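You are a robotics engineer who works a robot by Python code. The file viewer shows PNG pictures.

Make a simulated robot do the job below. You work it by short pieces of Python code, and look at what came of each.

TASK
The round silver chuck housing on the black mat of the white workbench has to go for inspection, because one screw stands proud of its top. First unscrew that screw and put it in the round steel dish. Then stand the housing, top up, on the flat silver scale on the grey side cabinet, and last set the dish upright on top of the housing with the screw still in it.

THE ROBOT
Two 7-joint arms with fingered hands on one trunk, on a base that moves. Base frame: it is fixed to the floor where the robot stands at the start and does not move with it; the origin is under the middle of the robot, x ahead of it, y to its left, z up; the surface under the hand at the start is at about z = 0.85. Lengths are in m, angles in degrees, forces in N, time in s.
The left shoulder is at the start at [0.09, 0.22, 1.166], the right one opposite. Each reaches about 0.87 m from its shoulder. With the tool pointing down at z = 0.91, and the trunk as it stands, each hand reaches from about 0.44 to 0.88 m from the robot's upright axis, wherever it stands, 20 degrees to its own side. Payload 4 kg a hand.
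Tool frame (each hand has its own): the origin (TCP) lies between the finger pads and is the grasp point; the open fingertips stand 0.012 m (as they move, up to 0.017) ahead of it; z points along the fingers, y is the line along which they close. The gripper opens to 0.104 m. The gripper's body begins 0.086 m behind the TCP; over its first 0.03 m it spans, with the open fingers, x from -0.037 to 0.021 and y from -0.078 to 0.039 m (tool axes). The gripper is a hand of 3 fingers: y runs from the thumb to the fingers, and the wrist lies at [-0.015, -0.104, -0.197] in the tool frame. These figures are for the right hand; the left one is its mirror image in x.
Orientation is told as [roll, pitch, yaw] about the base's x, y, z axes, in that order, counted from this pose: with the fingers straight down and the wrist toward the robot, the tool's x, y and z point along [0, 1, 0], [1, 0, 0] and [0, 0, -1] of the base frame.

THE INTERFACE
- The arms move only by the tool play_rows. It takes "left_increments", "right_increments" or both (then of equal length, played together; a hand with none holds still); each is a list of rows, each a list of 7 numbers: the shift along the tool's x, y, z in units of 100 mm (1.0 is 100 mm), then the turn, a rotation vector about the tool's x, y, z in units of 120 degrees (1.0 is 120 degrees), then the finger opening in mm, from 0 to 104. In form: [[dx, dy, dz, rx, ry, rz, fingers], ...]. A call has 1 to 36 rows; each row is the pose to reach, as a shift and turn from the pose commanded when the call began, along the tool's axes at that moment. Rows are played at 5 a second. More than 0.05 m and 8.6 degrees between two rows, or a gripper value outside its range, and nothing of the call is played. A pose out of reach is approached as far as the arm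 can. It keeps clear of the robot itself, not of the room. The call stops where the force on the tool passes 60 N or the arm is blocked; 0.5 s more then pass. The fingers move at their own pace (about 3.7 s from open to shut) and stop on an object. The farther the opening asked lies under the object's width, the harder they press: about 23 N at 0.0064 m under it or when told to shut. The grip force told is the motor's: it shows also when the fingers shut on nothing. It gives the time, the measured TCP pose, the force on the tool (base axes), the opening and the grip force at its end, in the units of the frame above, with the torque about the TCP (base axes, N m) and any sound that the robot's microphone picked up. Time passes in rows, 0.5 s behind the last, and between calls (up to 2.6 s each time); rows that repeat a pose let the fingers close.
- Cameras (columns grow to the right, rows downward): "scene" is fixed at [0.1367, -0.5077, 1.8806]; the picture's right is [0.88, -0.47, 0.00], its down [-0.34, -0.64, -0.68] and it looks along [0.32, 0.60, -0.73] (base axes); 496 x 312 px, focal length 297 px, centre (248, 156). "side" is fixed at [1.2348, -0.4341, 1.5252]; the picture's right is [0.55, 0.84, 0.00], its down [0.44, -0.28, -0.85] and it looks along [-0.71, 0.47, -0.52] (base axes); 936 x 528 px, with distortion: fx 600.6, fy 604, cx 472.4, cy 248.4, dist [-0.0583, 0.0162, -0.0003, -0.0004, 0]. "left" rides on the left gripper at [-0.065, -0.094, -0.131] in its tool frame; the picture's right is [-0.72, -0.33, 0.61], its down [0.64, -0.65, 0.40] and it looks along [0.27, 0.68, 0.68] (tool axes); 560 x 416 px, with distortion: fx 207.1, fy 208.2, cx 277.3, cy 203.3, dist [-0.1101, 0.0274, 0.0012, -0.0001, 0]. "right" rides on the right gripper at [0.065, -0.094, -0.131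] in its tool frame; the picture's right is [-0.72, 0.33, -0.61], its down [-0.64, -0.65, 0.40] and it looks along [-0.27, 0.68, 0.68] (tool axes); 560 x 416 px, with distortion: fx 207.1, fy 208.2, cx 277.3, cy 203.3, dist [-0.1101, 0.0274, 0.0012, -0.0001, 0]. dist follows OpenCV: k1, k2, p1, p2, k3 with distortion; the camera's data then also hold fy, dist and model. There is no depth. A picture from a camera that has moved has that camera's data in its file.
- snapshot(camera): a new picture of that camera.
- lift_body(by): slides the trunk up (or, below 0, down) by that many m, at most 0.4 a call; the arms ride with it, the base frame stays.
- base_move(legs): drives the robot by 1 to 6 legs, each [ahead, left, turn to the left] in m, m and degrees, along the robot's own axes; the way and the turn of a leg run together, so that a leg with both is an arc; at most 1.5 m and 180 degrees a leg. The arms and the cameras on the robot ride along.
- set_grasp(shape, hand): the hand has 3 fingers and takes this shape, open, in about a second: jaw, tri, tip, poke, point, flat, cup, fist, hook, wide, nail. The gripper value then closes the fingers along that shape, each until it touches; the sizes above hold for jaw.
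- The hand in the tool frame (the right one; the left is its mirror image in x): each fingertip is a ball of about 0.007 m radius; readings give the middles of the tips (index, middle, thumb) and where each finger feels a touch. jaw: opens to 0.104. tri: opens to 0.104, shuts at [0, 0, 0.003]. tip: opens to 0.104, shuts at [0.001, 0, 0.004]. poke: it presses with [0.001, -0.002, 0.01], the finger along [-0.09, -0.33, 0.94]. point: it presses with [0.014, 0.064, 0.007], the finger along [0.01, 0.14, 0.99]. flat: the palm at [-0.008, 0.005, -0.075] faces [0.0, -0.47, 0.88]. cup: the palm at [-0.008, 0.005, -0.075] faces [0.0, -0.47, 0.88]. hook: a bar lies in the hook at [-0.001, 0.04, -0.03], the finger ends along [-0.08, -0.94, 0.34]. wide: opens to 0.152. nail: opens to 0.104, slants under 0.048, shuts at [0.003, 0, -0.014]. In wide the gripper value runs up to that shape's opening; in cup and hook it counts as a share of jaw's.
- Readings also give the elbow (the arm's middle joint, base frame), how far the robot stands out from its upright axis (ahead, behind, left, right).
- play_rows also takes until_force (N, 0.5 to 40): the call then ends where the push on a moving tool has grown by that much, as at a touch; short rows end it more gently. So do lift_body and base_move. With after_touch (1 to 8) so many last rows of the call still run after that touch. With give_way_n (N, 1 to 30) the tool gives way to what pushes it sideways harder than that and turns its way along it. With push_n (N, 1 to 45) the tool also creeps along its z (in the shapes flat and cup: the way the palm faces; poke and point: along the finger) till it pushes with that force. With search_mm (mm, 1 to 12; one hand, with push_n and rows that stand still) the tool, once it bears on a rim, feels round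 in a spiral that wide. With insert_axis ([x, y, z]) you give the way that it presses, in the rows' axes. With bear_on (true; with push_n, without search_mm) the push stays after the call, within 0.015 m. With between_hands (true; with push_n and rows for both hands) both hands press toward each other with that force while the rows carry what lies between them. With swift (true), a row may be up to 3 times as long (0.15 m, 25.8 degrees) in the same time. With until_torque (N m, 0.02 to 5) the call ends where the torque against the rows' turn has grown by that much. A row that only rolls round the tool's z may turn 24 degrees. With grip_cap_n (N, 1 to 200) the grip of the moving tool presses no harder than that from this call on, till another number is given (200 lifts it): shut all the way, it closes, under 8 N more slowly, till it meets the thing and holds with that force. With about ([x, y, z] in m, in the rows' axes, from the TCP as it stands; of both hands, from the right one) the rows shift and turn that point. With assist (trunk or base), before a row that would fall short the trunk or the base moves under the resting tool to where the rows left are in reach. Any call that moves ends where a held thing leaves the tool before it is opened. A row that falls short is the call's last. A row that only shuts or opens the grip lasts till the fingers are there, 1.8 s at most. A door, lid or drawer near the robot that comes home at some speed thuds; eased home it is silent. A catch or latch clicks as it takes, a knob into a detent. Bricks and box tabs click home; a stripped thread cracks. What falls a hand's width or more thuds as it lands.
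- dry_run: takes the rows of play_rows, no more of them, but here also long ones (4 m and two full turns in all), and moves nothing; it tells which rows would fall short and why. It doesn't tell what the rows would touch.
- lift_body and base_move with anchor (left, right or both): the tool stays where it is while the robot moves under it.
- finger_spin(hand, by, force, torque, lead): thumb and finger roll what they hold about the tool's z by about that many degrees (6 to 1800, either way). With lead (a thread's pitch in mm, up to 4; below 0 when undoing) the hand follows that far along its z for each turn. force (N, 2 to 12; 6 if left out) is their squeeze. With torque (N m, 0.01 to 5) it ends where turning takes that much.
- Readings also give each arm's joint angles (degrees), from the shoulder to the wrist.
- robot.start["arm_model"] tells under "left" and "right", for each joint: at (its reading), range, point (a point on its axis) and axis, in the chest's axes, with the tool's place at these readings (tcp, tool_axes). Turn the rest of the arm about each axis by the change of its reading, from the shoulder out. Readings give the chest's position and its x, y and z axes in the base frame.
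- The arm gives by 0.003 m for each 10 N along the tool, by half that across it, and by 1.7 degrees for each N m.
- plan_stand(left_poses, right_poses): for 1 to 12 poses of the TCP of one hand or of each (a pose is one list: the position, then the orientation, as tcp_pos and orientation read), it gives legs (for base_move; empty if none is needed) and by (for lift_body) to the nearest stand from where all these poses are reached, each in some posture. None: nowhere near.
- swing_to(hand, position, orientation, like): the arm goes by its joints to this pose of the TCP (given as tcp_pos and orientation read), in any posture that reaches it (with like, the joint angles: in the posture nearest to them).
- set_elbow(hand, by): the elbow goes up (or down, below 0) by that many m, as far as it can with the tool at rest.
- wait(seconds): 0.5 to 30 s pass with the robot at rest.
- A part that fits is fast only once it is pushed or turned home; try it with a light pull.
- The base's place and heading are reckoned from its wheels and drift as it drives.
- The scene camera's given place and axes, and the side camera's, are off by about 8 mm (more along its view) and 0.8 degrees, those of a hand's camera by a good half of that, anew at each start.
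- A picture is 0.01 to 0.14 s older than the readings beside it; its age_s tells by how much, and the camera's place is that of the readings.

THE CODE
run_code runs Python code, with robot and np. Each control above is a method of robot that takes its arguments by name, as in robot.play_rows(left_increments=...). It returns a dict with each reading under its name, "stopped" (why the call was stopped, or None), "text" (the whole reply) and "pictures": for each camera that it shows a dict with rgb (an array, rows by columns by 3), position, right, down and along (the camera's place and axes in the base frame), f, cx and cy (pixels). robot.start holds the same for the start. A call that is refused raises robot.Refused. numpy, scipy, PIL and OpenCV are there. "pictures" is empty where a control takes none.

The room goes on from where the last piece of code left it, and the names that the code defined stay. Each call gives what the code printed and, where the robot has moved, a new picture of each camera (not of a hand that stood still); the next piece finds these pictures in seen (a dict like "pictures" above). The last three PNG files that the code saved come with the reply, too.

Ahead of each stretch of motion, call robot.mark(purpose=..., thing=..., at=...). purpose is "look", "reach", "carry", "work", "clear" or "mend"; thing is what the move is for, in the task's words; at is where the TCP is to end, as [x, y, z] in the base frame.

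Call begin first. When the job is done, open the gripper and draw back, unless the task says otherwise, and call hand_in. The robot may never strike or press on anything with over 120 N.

Request:
begin()

```text
The code runs in /workdir/runs/start0.
time_s: 0.0
left_tcp_pos: [0.6112, 0.0021, 1.1605]
left_orientation: [0.1, 0.1, 0.2]
left_wrist_force: [0.3, -0.5, 0.1]
left_moment: [0.01, 0.0, -0.01]
left_opening: 0.1036
left_gripper_force: 0.1
left_shape: jaw
left_fingertips: [[-0.0064, 0.0578, 0.0027], [0.0112, 0.0592, 0.0037], [-0.0004, -0.0594, 0.0025]]
left_joint angles: [80.4, 21.5, -27.6, 88.8, 38.1, -115.4, 50.4]
left_elbow: [0.4097, 0.2371, 1.1409]
right_tcp_pos: [0.4483, -0.4182, 1.1869]
right_orientation: [0.0, 0.0, 0.0]
right_wrist_force: [0.8, 0.5, 0.7]
right_moment: [-0.03, -0.02, 0.01]
right_opening: 0.1038
right_gripper_force: 0.1
right_shape: jaw
right_fingertips: [[0.006, 0.0575, 0.0029], [-0.0109, 0.0592, 0.0036], [0.0004, -0.0595, 0.0015]]
right_joint angles: [5.3, 96.4, 33.8, 110.6, 94.7, -90.0, 25.3]
right_elbow: [0.0994, -0.54, 1.2039]
trunk travel left (down, up): [-0.564, 0.376]
robot x, y, heading: [0.0042, 0.0018, -0.3]
stands out: [0.688, 0.305, 0.307, 0.61]
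chest position: [0.003, -0.0023, 1.1492]
chest axes: [[1.0, 0.0, -0.0024], [0.0, 1.0, 0.0019], [0.0024, -0.0019, 1.0]]
at 0 s; pictures: scene, right, left, side
```

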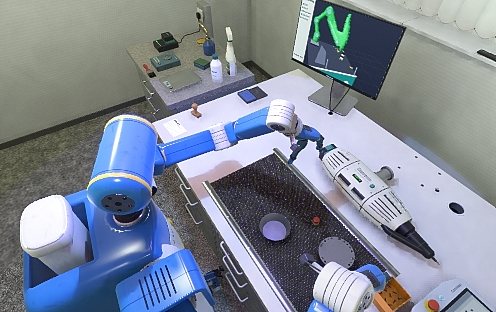

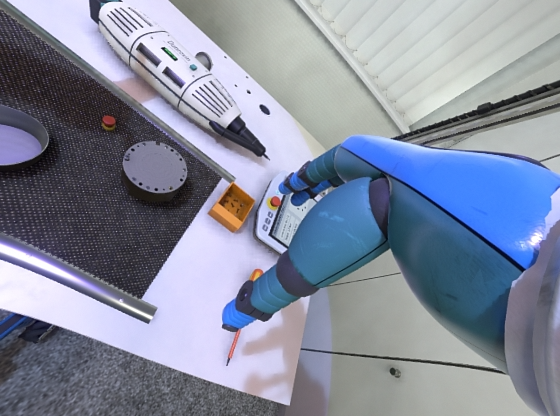

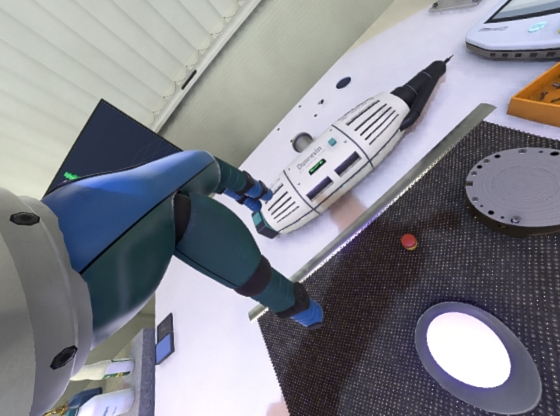

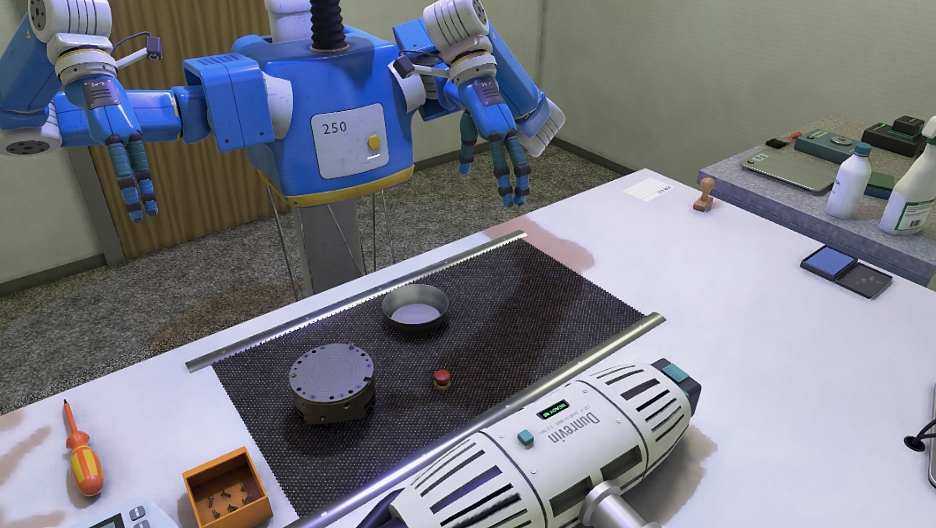

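```python
from PIL import Image
import cv2, json
P=robot.start['pictures']
for k,v in P.items():
    print(k,{a:(b if a!='rgb' else b.shape) for a,b in v.items()})
print({k:v for k,v in robot.start.items() if k not in('pictures','text')})
def crop(img,x0,y0,x1,y1,s,name):
    im=Image.fromarray(np.asarray(img).astype(np.uint8)).crop((x0,y0,x1,y1)).resize(((x1-x0)*s,(y1-y0)*s),Image.BICUBIC); im.save(name)
crop(P['side']['rgb'],270,270,470,440,6,'a.png')
crop(P['left']['rgb'],440,130,560,250,8,'b.png')
crop(P['right']['rgb'],100,110,220,230,8,'c.png')
```

```text
scene {'position': array([ 0.1367, -0.5077,  1.8806]), 'right': array([ 0.882 , -0.4713,  0.    ]), 'down': array([-0.3438, -0.6434, -0.684 ]), 'along': array([ 0.3223,  0.6033, -0.7295]), 'f': 297.3, 'cx': 248.0, 'cy': 156.0, 'age_s': 0.081, 'rgb': (312, 496, 3)}
right {'position': array([ 0.3533, -0.3536,  1.32  ]), 'right': array([ 0.3262, -0.7185,  0.6142]), 'down': array([-0.6532, -0.641 , -0.403 ]), 'along': array([ 0.6833, -0.2697, -0.6784]), 'f': 207.1, 'cx': 277.3, 'cy': 203.3, 'fy': 208.2, 'dist': array([-1.101e-01,  2.740e-02,  1.200e-03, -1.000e-04,  0.000e+00]), 'model': 'radial', 'age_s': 0.044, 'rgb': (416, 560, 3)}
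left {'position': array([ 0.5192, -0.0622,  1.2896]), 'right': array([-0.3257, -0.7187, -0.6143]), 'down': array([-0.6546,  0.6403, -0.4019]), 'along': array([ 0.6821,  0.2712, -0.679 ]), 'f': 207.1, 'cx': 277.3, 'cy': 203.3, 'fy': 208.2, 'dist': array([-1.101e-01,  2.740e-02,  1.200e-03, -1.000e-04,  0.000e+00]), 'model': 'radial', 'age_s': 0.027, 'rgb': (416, 560, 3)}
side {'position': array([ 1.2348, -0.4341,  1.5252]), 'right': array([0.5471, 0.8371, 0.    ]), 'down': array([ 0.4356, -0.2847, -0.8539]), 'along': array([-0.7148,  0.4672, -0.5204]), 'f': 600.6, 'cx': 472.4, 'cy': 248.4, 'fy': 604.0, 'dist': array([-0.0583,  0.0162, -0.0003, -0.0004,  0.    ]), 'model': 'radial', 'age_s': 0.059, 'rgb': (528, 936, 3)}
{'stopped': None, 'time_s': 0.0, 'left_tcp_pos': [0.6112, 0.0021, 1.1605], 'left_orientation': [0.1, 0.1, 0.2], 'left_wrist_force': [0.3, -0.5, 0.1], 'left_moment': [0.01, 0.0, -0.01], 'left_opening': 0.1036, 'left_gripper_force': 0.1, 'left_shape': 'jaw', 'left_fingertips': [[-0.0064, 0.0578, 0.0027], [0.0112, 0.0592, 0.0037], [-0.0004, -0.0594, 0.0025]], 'left_joint angles': [80.4, 21.5, -27.6, 88.8, 38.1, -115.4, 50.4], 'left_elbow': [0.4097, 0.2371, 1.1409], 'right_tcp_pos': [0.4483, -0.4182, 1.1869], 'right_orientation': [0.0, 0.0, 0.0], 'right_wrist_force': [0.8, 0.5, 0.7], 'right_moment': [-0.03, -0.02, 0.01], 'right_opening': 0.1038, 'right_gripper_force': 0.1, 'right_shape': 'jaw', 'right_fingertips': [[0.006, 0.0575, 0.0029], [-0.0109, 0.0592, 0.0036], [0.0004, -0.0595, 0.0015]], 'right_joint angles': [5.3, 96.4, 33.8, 110.6, 94.7, -90.0, 25.3], 'right_elbow': [0.0994, -0.54, 1.2039], 'trunk travel left (down, up)': [-0.564, 0.376], 'robot x, y, heading': [0.0042, 0.0018, -0.3], 'stands out': [0.688, 0.305, 0.307, 0.61], 'chest position': [0.003,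 -0.0023, 1.1492], 'chest axes': [[1.0, 0.0, -0.0024], [0.0, 1.0, 0.0019], [0.0024, -0.0019, 1.0]], 'arm_model': {'left': {'at': [80.38, 21.45, -27.61, 88.84, 38.13, -115.42, 50.4], 'range': [[-66.0, 170.0], [-23.0, 147.0], [-147.0, 147.0], [2.0, 144.0], [-164.0, 164.0], [-115.0, 115.0], [-172.0, 172.0]], 'point': [[0.0673, 0.1571, 0.0007], [0.0876, 0.2221, 0.0171], [0.1821, 0.2336, 0.0042], [0.4078, 0.2396, -0.0053], [0.4577, 0.1725, 0.0611], [0.5012, 0.0215, 0.2115], [0.5345, 0.0214, 0.1677]], 'axis': [[0.0007, -0.9559, -0.2937], [0.1648, -0.2896, 0.9429], [-0.9835, -0.12, 0.1351], [-0.0108, -0.7073, -0.7068], [-0.2002, 0.6941, -0.6915], [-0.6134, -0.6392, -0.4639], [-0.6041, 0.0013, 0.7969]], 'slides': [False, False, False, False, False, False, False], 'tcp': [0.6063, 0.006, 0.0146], 'tool_axes': [[-0.001, 1.0, -0.0023], [1.0, 0.001, 0.0028], [0.0028, -0.0023, -1.0]]}, 'right': {'at': [5.25, 96.37, 33.84, 110.62, 94.72, -90.01, 25.29], 'range': [[-66.0, 170.0], [-23.0, 147.0], [-147.0, 147.0], [2.0, 144.0], [-164.0, 164.0], [-115.0, 115.0], [-172.0, 172.0]], 'point': [[0.0673, -0.1529, 0.0013], [0.0692, -0.2228, 0.0015], [0.0708, -0.3182, 0.0124], [0.0978, -0.5382, 0.0567], [0.1802, -0.5212, 0.1223], [0.3369, -0.4278, 0.241], [0.3702, -0.428, 0.1972]], 'axis': [[-0.0007, -0.9548, 0.2973], [-0.9956, -0.0272, -0.0897], [0.0169, -0.9934, 0.1136], [-0.631, 0.0776, 0.7719], [0.72, 0.4292, 0.5454], [0.34, -0.9032, 0.262], [0.605, -0.0033, -0.7962]], 'slides': [False, False, False, False, False, False, False], 'tcp': [0.4421, -0.4135, 0.0441], 'tool_axes': [[0.0002, 1.0, -0.004], [1.0, -0.0001, 0.0039], [0.0039, -0.004, -1.0]]}}}
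at 0 s; pictures: a.png, b.png, c.png
```

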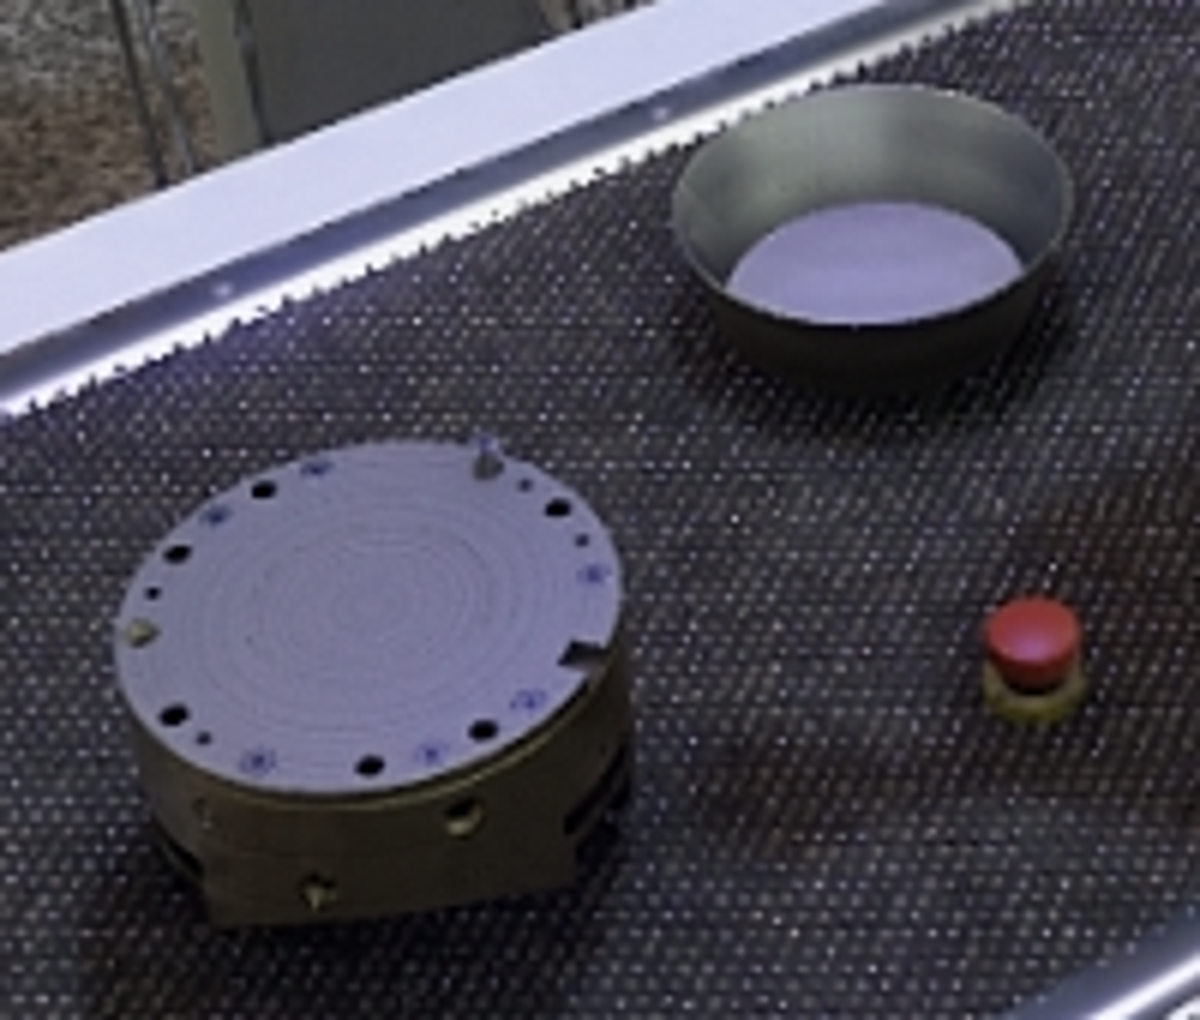

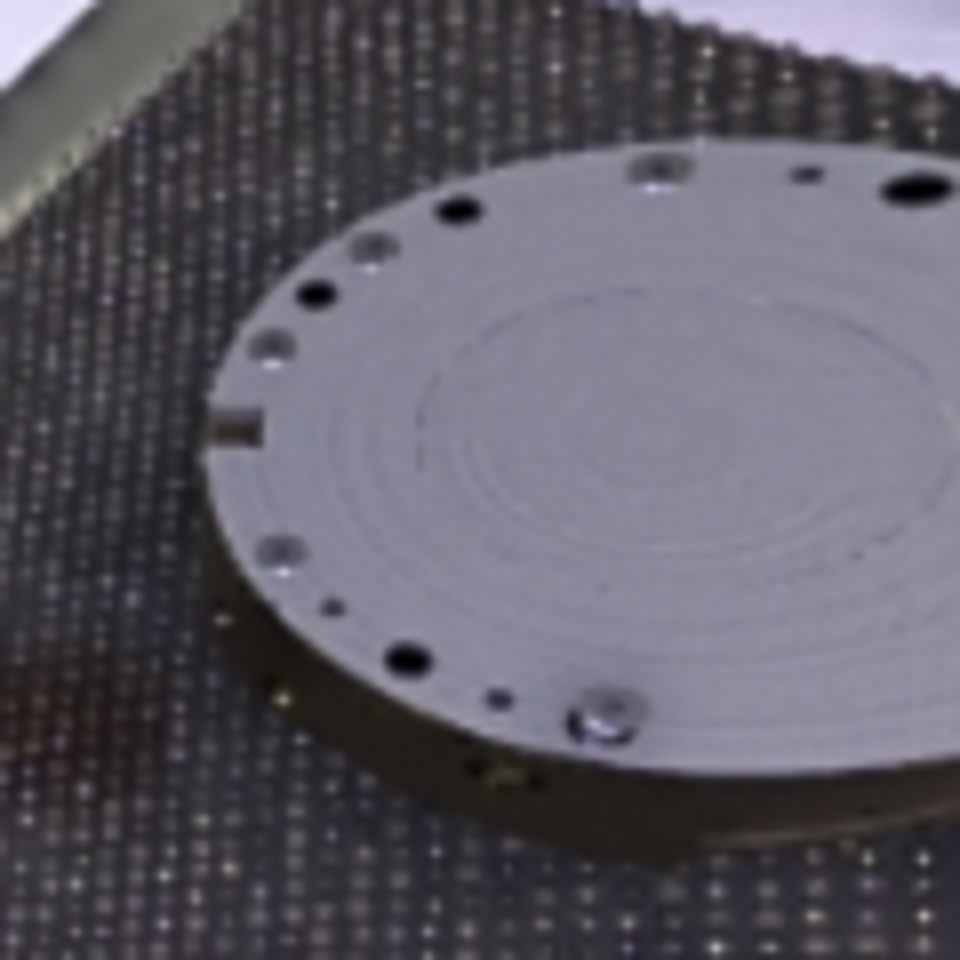

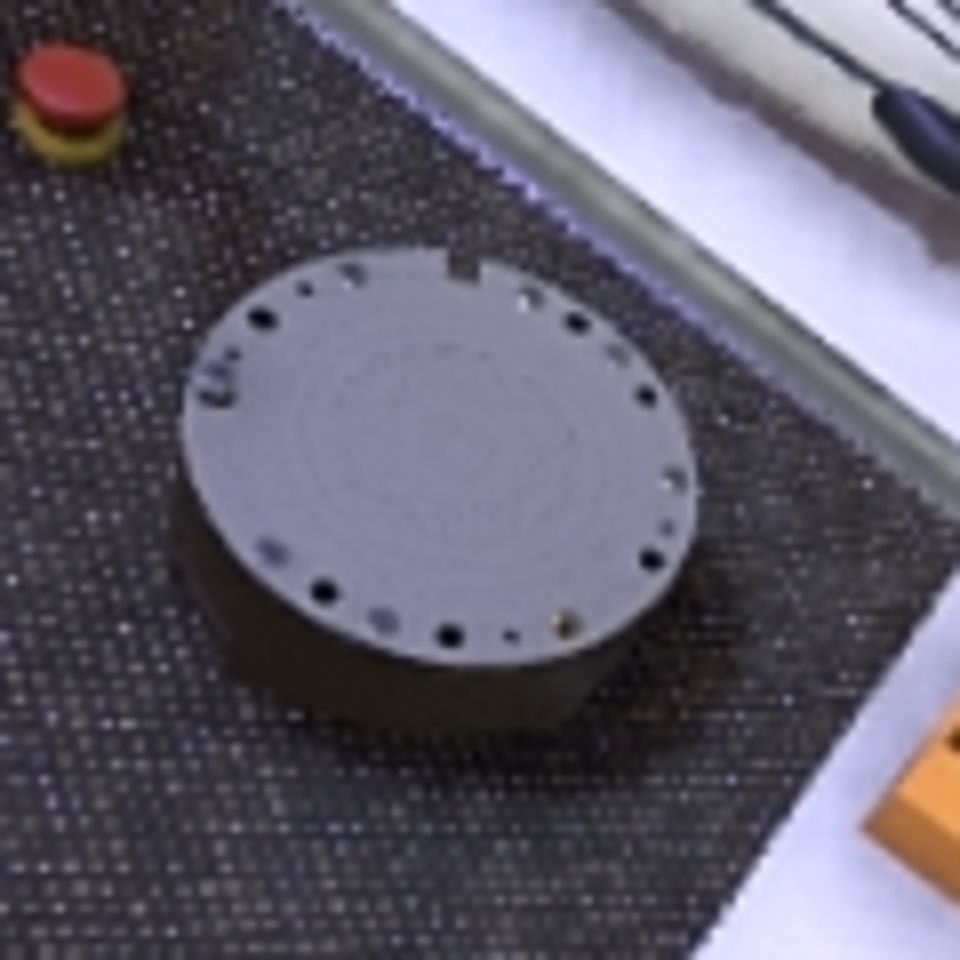

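```python
from scipy.spatial.transform import Rotation as Rot
from scipy.optimize import least_squares
def camR(c): return np.array([c['right'],c['down'],c['along']]).T
def ray(c,uv):
    K=np.array([[c['f'],0,c['cx']],[0,c.get('fy',c['f']),c['cy']],[0,0,1.]])
    d=np.array(c.get('dist',np.zeros(5)),float)
    p=cv2.undistortPointsIter(np.array([[uv]],float),K,d,None,None,(3,100,1e-9))[0,0]
    v=camR(c)@np.array([p[0],p[1],1.]); return np.array(c['position']),v/np.linalg.norm(v)
def proj(c,X):
    X=np.atleast_2d(X); q=(X-np.array(c['position']))@camR(c)
    x=q[:,0]/q[:,2]; y=q[:,1]/q[:,2]
    k1,k2,p1,p2,k3=c.get('dist',np.zeros(5)); r2=x*x+y*y; s=1+k1*r2+k2*r2*r2+k3*r2**3
    xd=x*s+2*p1*x*y+p2*(r2+2*x*x); yd=y*s+p1*(r2+2*y*y)+2*p2*x*y
    return np.c_[c['f']*xd+c['cx'],c.get('fy',c['f'])*yd+c['cy']]
def onz(c,uv,z):
    o,v=ray(c,uv); return o+v*(z-o[2])/v[2]
def tri(obs):
    A=np.zeros((3,3));b=np.zeros(3)
    for c,uv in obs:
        o,v=ray(c,uv); M=np.eye(3)-np.outer(v,v); A+=M;b+=M@o
    X=np.linalg.solve(A,b); return X,[np.round(proj(c,X)[0]-uv,1) for c,uv in obs]
def un(p,o,s): return np.array([o[0]+(p[0])/s-0.5,o[1]+(p[1])/s-0.5])
S=dict(A=(557,509),s1=(525,485),s2=(582,541),f1=(593,574),f2=(529,700),B=(483,730),f3=(431,752),C=(370,765),f4=(258,761),s3=(204,739),D=(174,715),br=(140,633),s4=(153,593),E=(177,553),f5=(215,516),F=(263,489),f6=(316,467),red=(1032,632),head=(485,443))
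Rr=dict(A=(263,318),s2=(305,289),f1=(350,273),f2=(528,298),B=(577,322),f3=(617,353),C=(646,396),f4=(673,478),s3=(667,527),D=(652,559),br=(566,623),s4=(512,636),E=(450,636),f5=(384,620),F=(324,592),f6=(272,551),red=(72,82),head=(215,376))
L=dict(A=(408,660),s1=(498,699),s2=(333,607),f1=(281,553),f2=(272,347),B=(316,294),f3=(374,247),C=(459,210),f4=(660,170),s3=(807,174),D=(917,188),head=(612,703))
O0={'side':{k:un(v,(270,270),6) for k,v in S.items()},'right':{k:un(v,(100,110),8) for k,v in Rr.items()},'left':{k:un(v,(440,130),8) for k,v in L.items()}}
np.set_printoptions(precision=4,suppress=True)
for k in S:
    obs=[(P[c],O0[c][k]) for c in O0 if k in O0[c]]
    print(k,*tri(obs))
crop(P['scene']['rgb'],120,10,270,130,8,'a.png')
crop(P['side']['rgb'],686,100,936,290,5,'b.png')
crop(P['scene']['rgb'],230,180,400,310,7,'c.png')
```

```text
A [ 0.5869 -0.195   0.9371] [array([ 5.2, -2.2]), array([3.3, 2.1]), array([3.7, 0.9])]
s1 [ 0.5762 -0.2018  0.935 ] [array([3.4, 0.5]), array([ 5.3, -1. ])]
s2 [ 0.6004 -0.1947  0.9372] [array([ 5.1, -2.4]), array([3.2, 2.2]), array([3.1, 0.9])]
f1 [ 0.6125 -0.1972  0.9371] [array([ 5.3, -2.4]), array([3.1, 2.1]), array([3.1, 0.8])]
f2 [ 0.6429 -0.2272  0.9364] [array([ 5.7, -2.4]), array([2.8, 2. ]), array([2.8, 0.4])]
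B [ 0.6464 -0.2399  0.9367] [array([ 5.9, -2.5]), array([2.5, 2.2]), array([ 2.6, -0. ])]
f3 [ 0.6469 -0.2527  0.9369] [array([ 6.1, -2.3]), array([2.4, 2.2]), array([ 2.7, -0.3])]
C [ 0.6431 -0.2659  0.9363] [array([ 6.1, -2.1]), array([2.4, 2. ]), array([ 3. , -0.2])]
f4 [ 0.6287 -0.2866  0.936 ] [array([ 6.4, -1.8]), array([2.6, 2. ]), array([ 3.8, -0.4])]
s3 [ 0.6156 -0.2947  0.9358] [array([ 6.3, -1.6]), array([2.5, 1.9]), array([ 4.5, -0.6])]
D [ 0.6052 -0.298   0.936 ] [array([ 6.3, -1.4]), array([2.5, 1.9]), array([ 5.6, -0.7])]
br [ 0.5729 -0.2966  0.9374] [array([ 4.8, -2.5]), array([2.7, 2.8])]
s4 [ 0.5611 -0.2899  0.9372] [array([ 4.4, -2.4]), array([2.6, 2.7])]
E [ 0.5508 -0.2804  0.9375] [array([ 4.3, -2.4]), array([2.7, 2.7])]
f5 [ 0.5433 -0.2681  0.938 ] [array([ 4.2, -2.4]), array([2.7, 2.8])]
F [ 0.5396 -0.2547  0.9377] [array([ 4. , -2.5]), array([2.7, 2.8])]
f6 [ 0.5392 -0.2407  0.9382] [array([ 3.9, -2.6]), array([2.8, 2.9])]
red [ 0.6342 -0.0921  0.8844] [array([ 3.4, -3.6]), array([2.5, 3.1])]
head [ 0.5638 -0.2034  0.9448] [array([ 4.9, -1.8]), array([3.9, 1.7]), array([5. , 1.9])]
at 0 s; pictures: a.png, b.png, c.png
```

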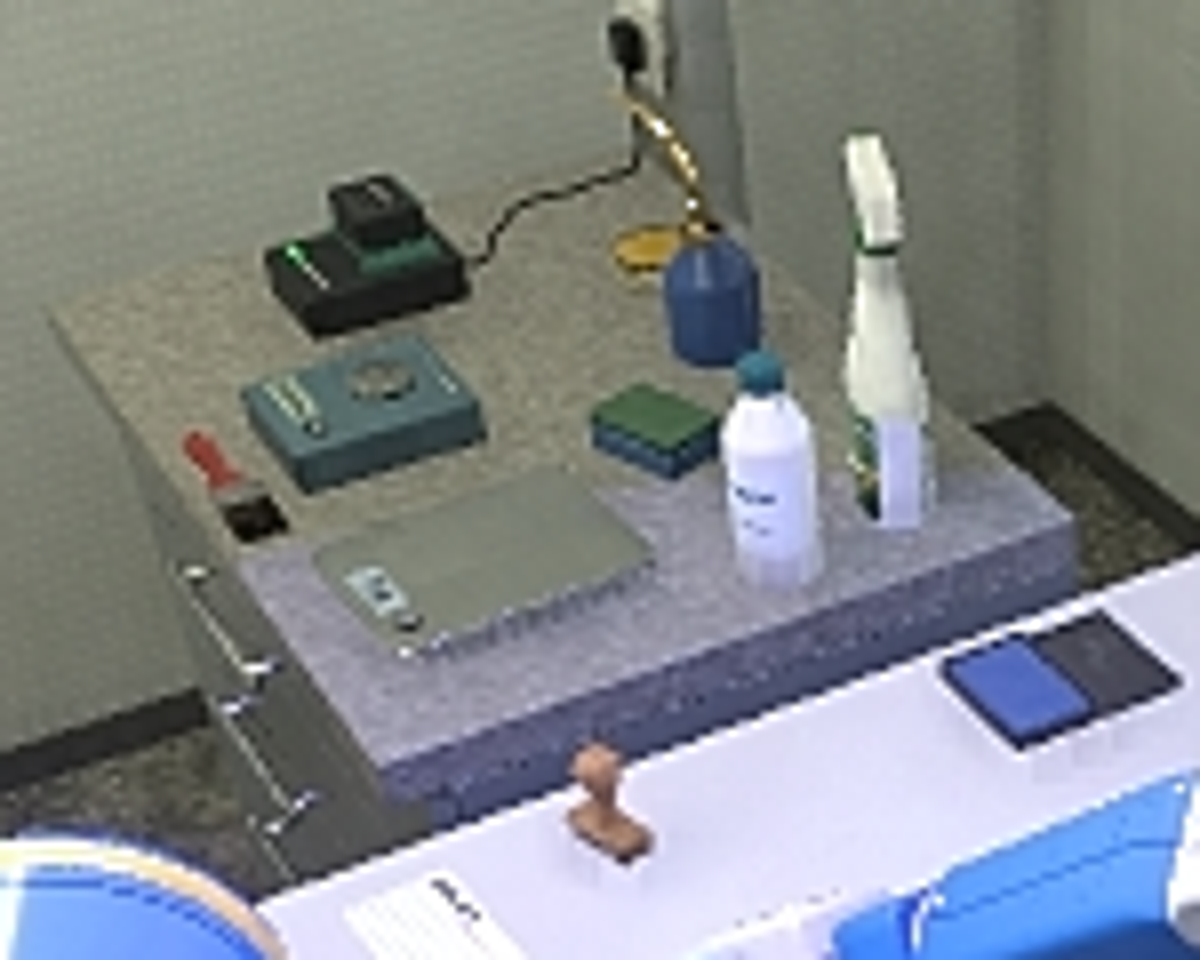

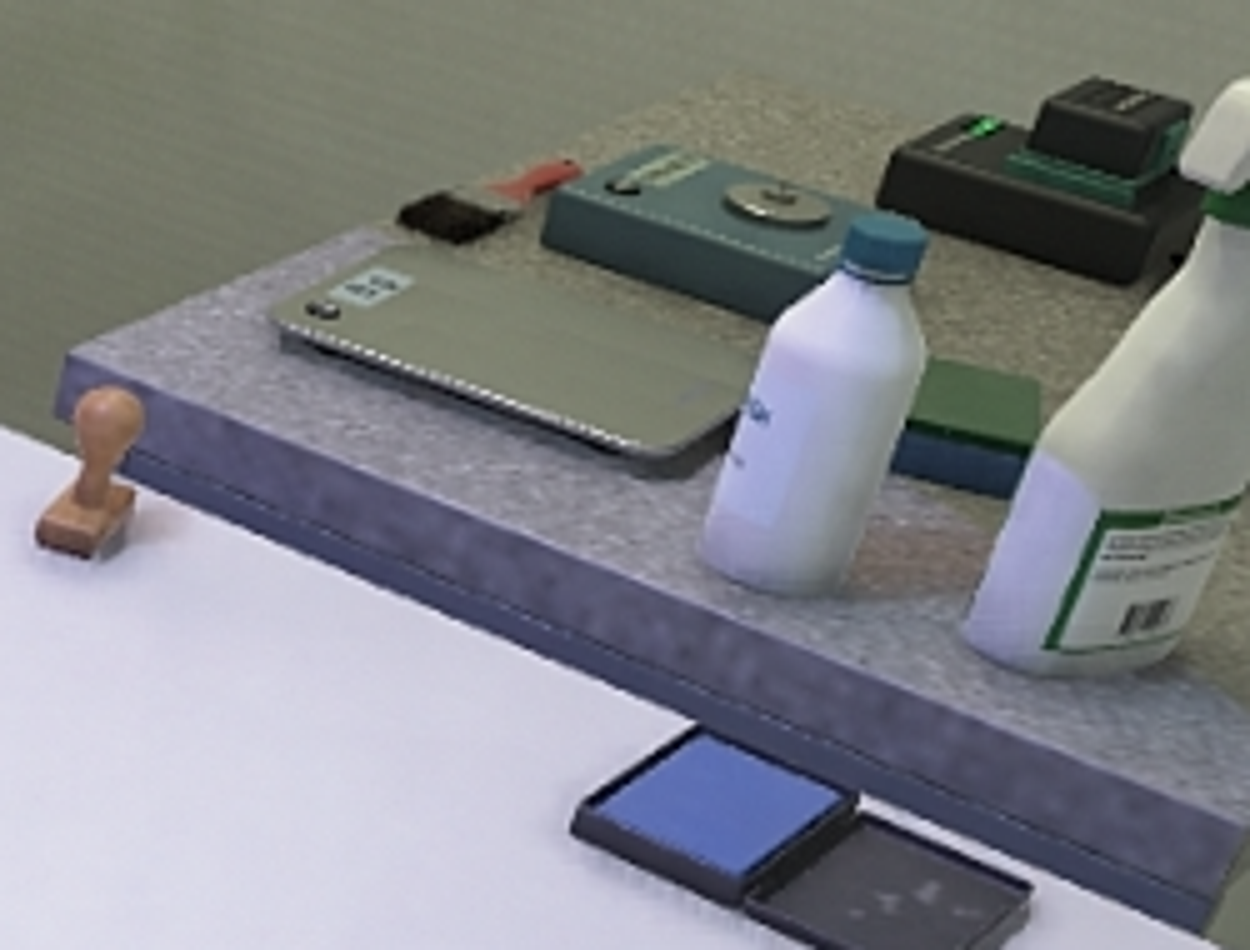

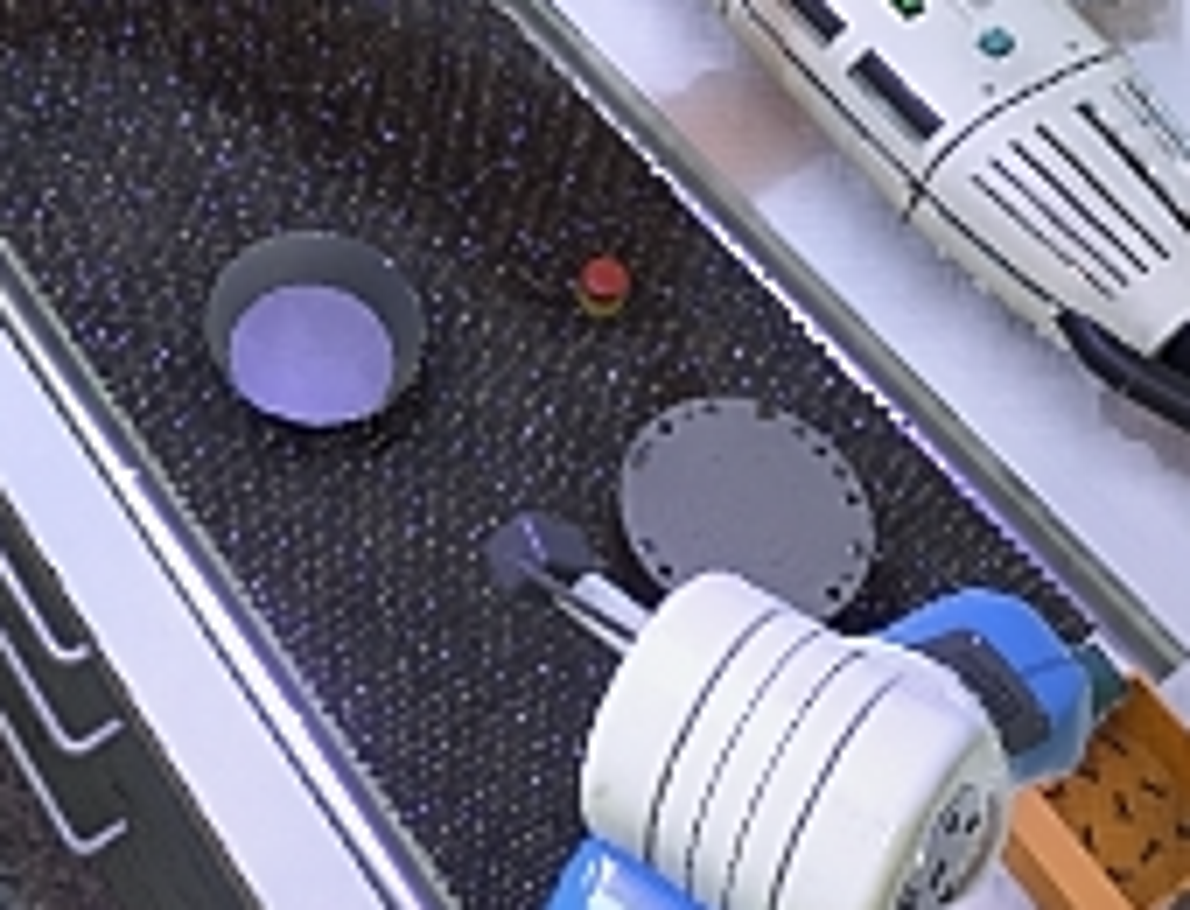

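```python
def montage(items,name):
    ims=[Image.fromarray(np.asarray(i).astype(np.uint8)).crop(b).resize(((b[2]-b[0])*s,(b[3]-b[1])*s),Image.BICUBIC) for i,b,s in items]
    W=sum(i.width for i in ims);H=max(i.height for i in ims);m=Image.new('RGB',(W,H));x=0
    for i in ims: m.paste(i,(x,0));x+=i.width
    m.save(name)
montage([(P['side']['rgb'],(100,140,180,230),8),(P['side']['rgb'],(450,130,540,220),8)],'a.png')
crop(P['right']['rgb'],0,0,400,400,3,'b.png')
crop(P['left']['rgb'],140,0,560,416,3,'c.png')
```

```text
at 0 s; pictures: a.png, b.png, c.png
```

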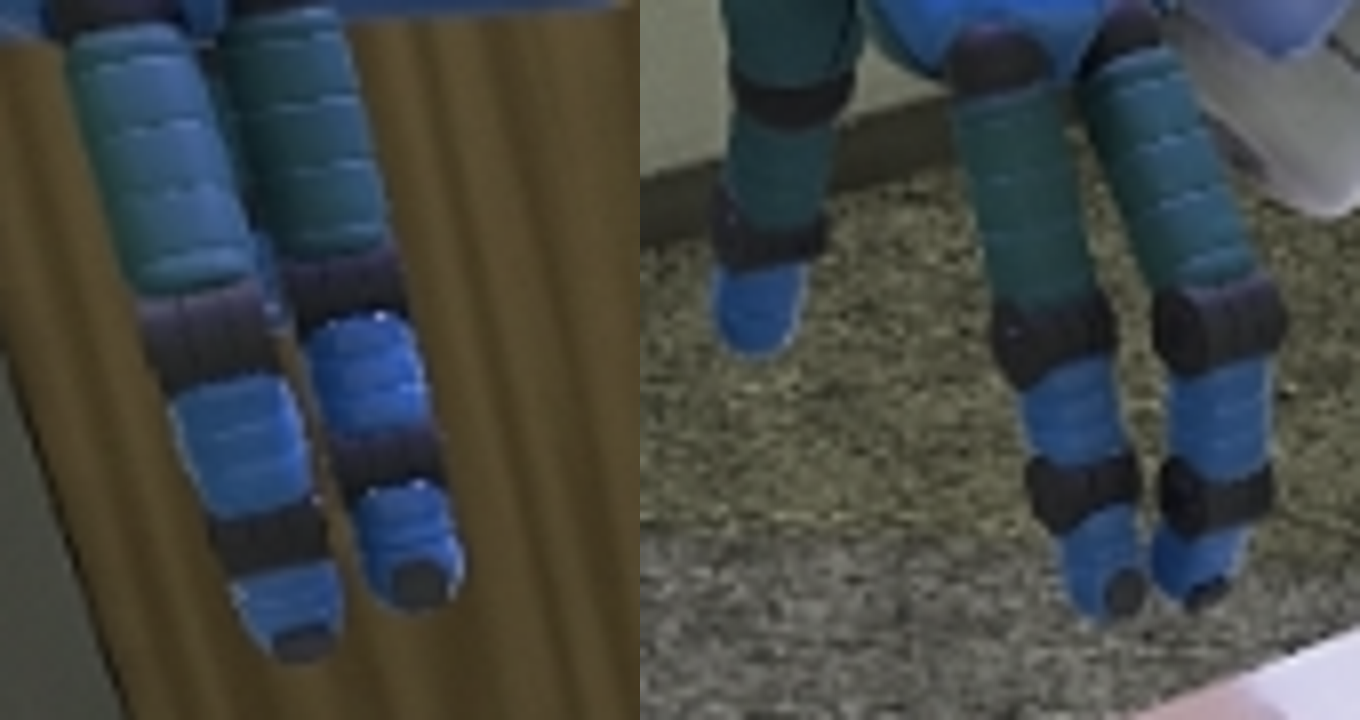

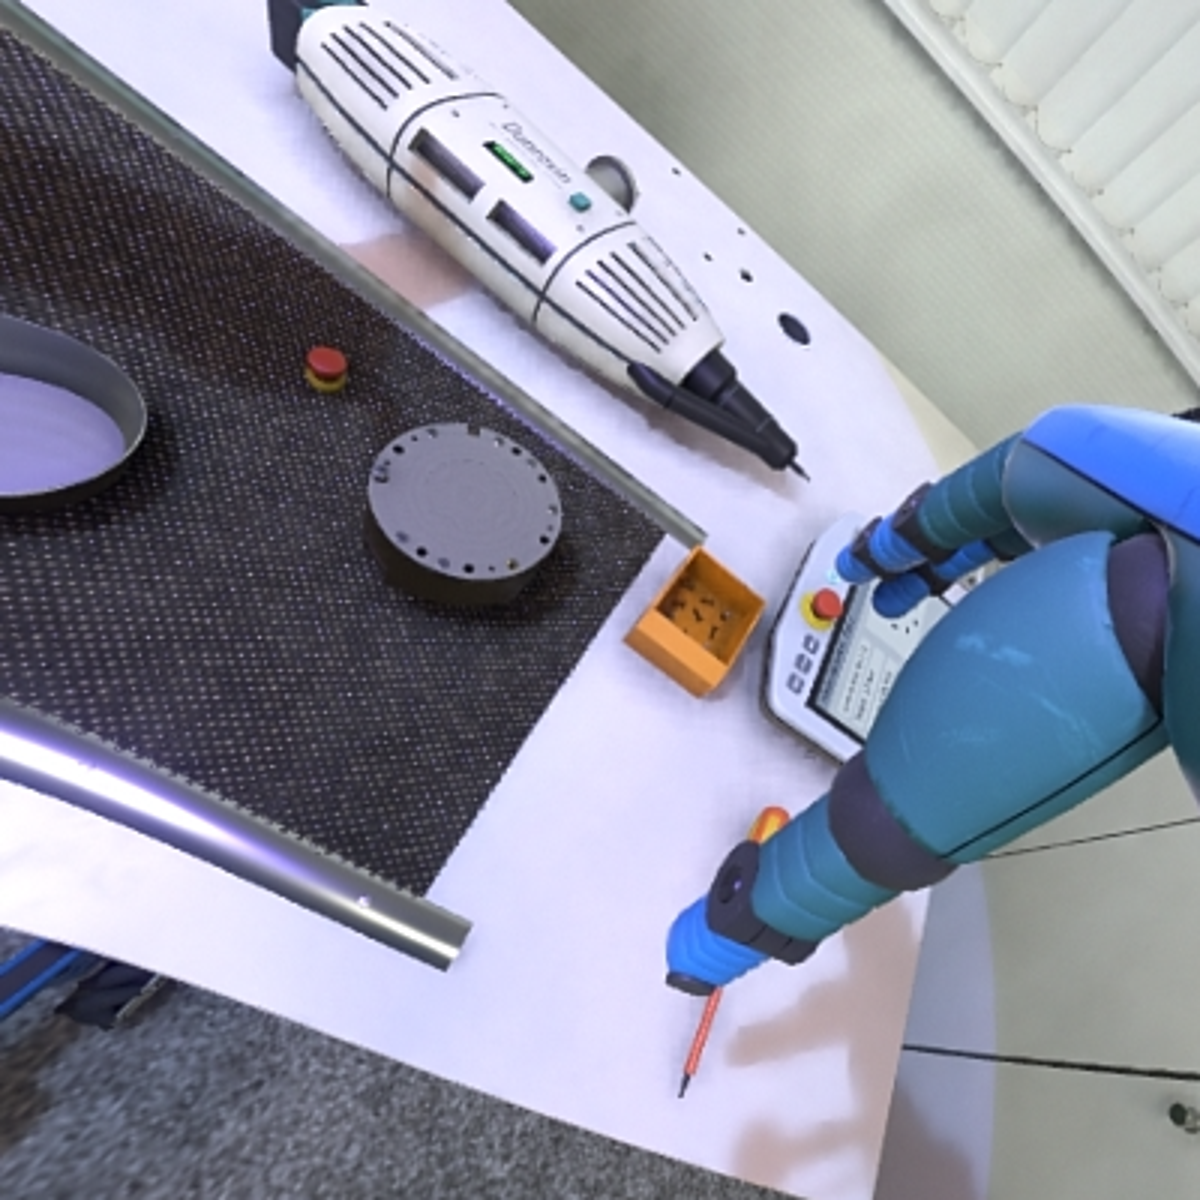

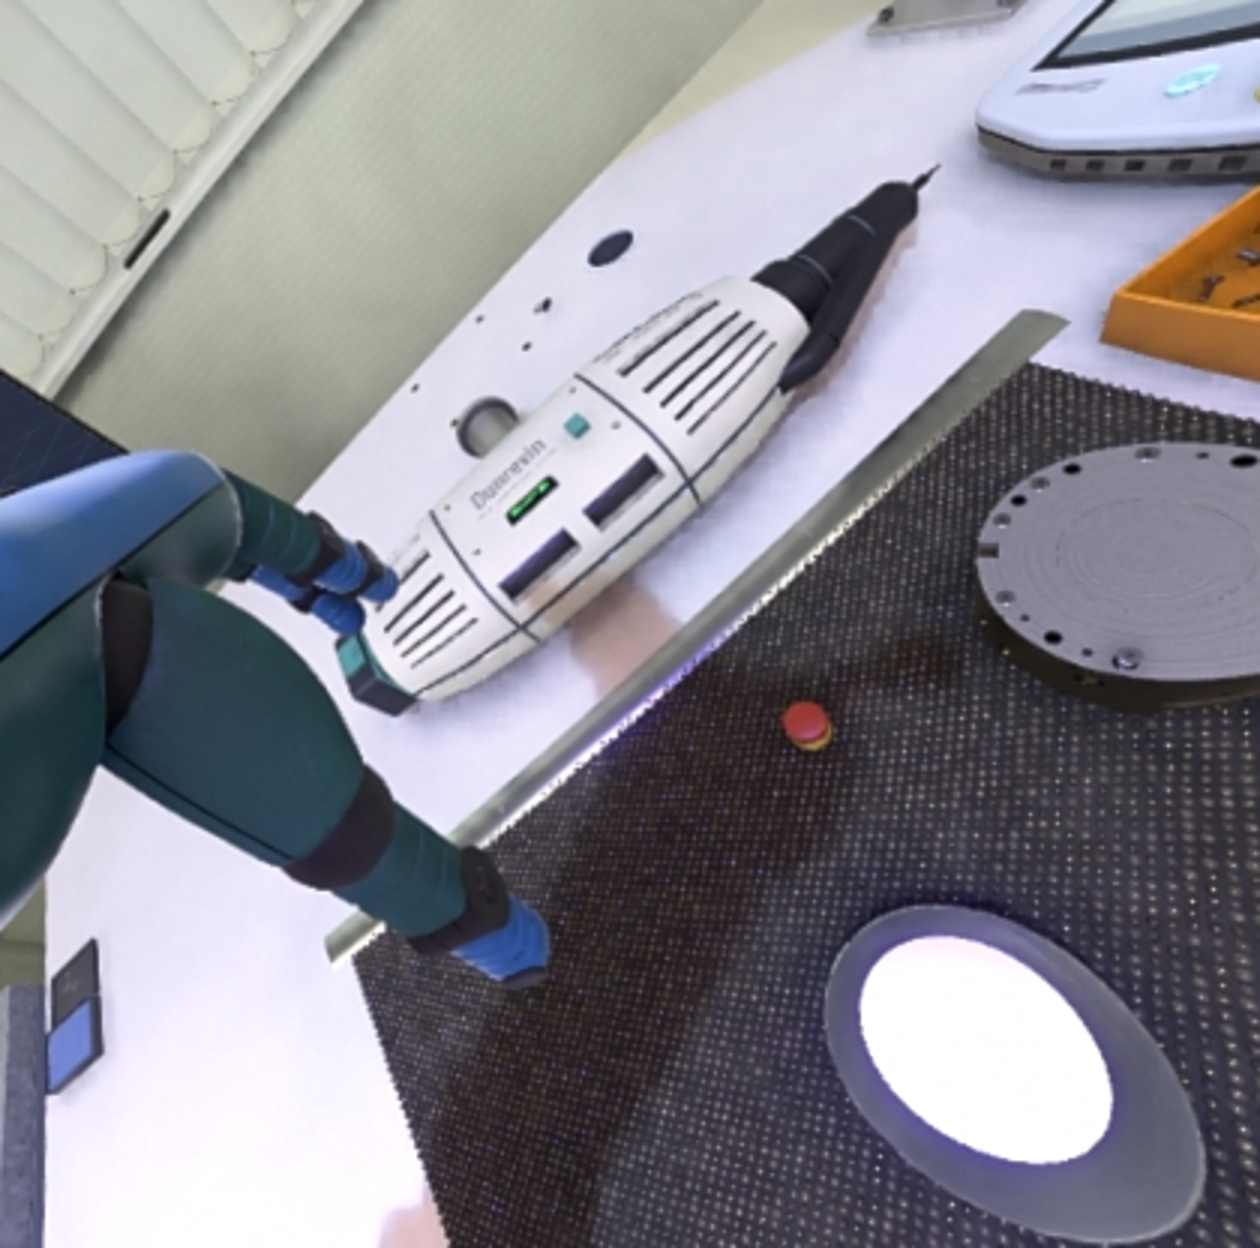

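```python
crop(P['side']['rgb'],0,200,480,528,3,'a.png')
crop(P['side']['rgb'],456,150,936,528,3,'b.png')
crop(P['scene']['rgb'],146,60,496,312,4,'c.png')
```

```text
at 0 s; pictures: a.png, b.png, c.png
```

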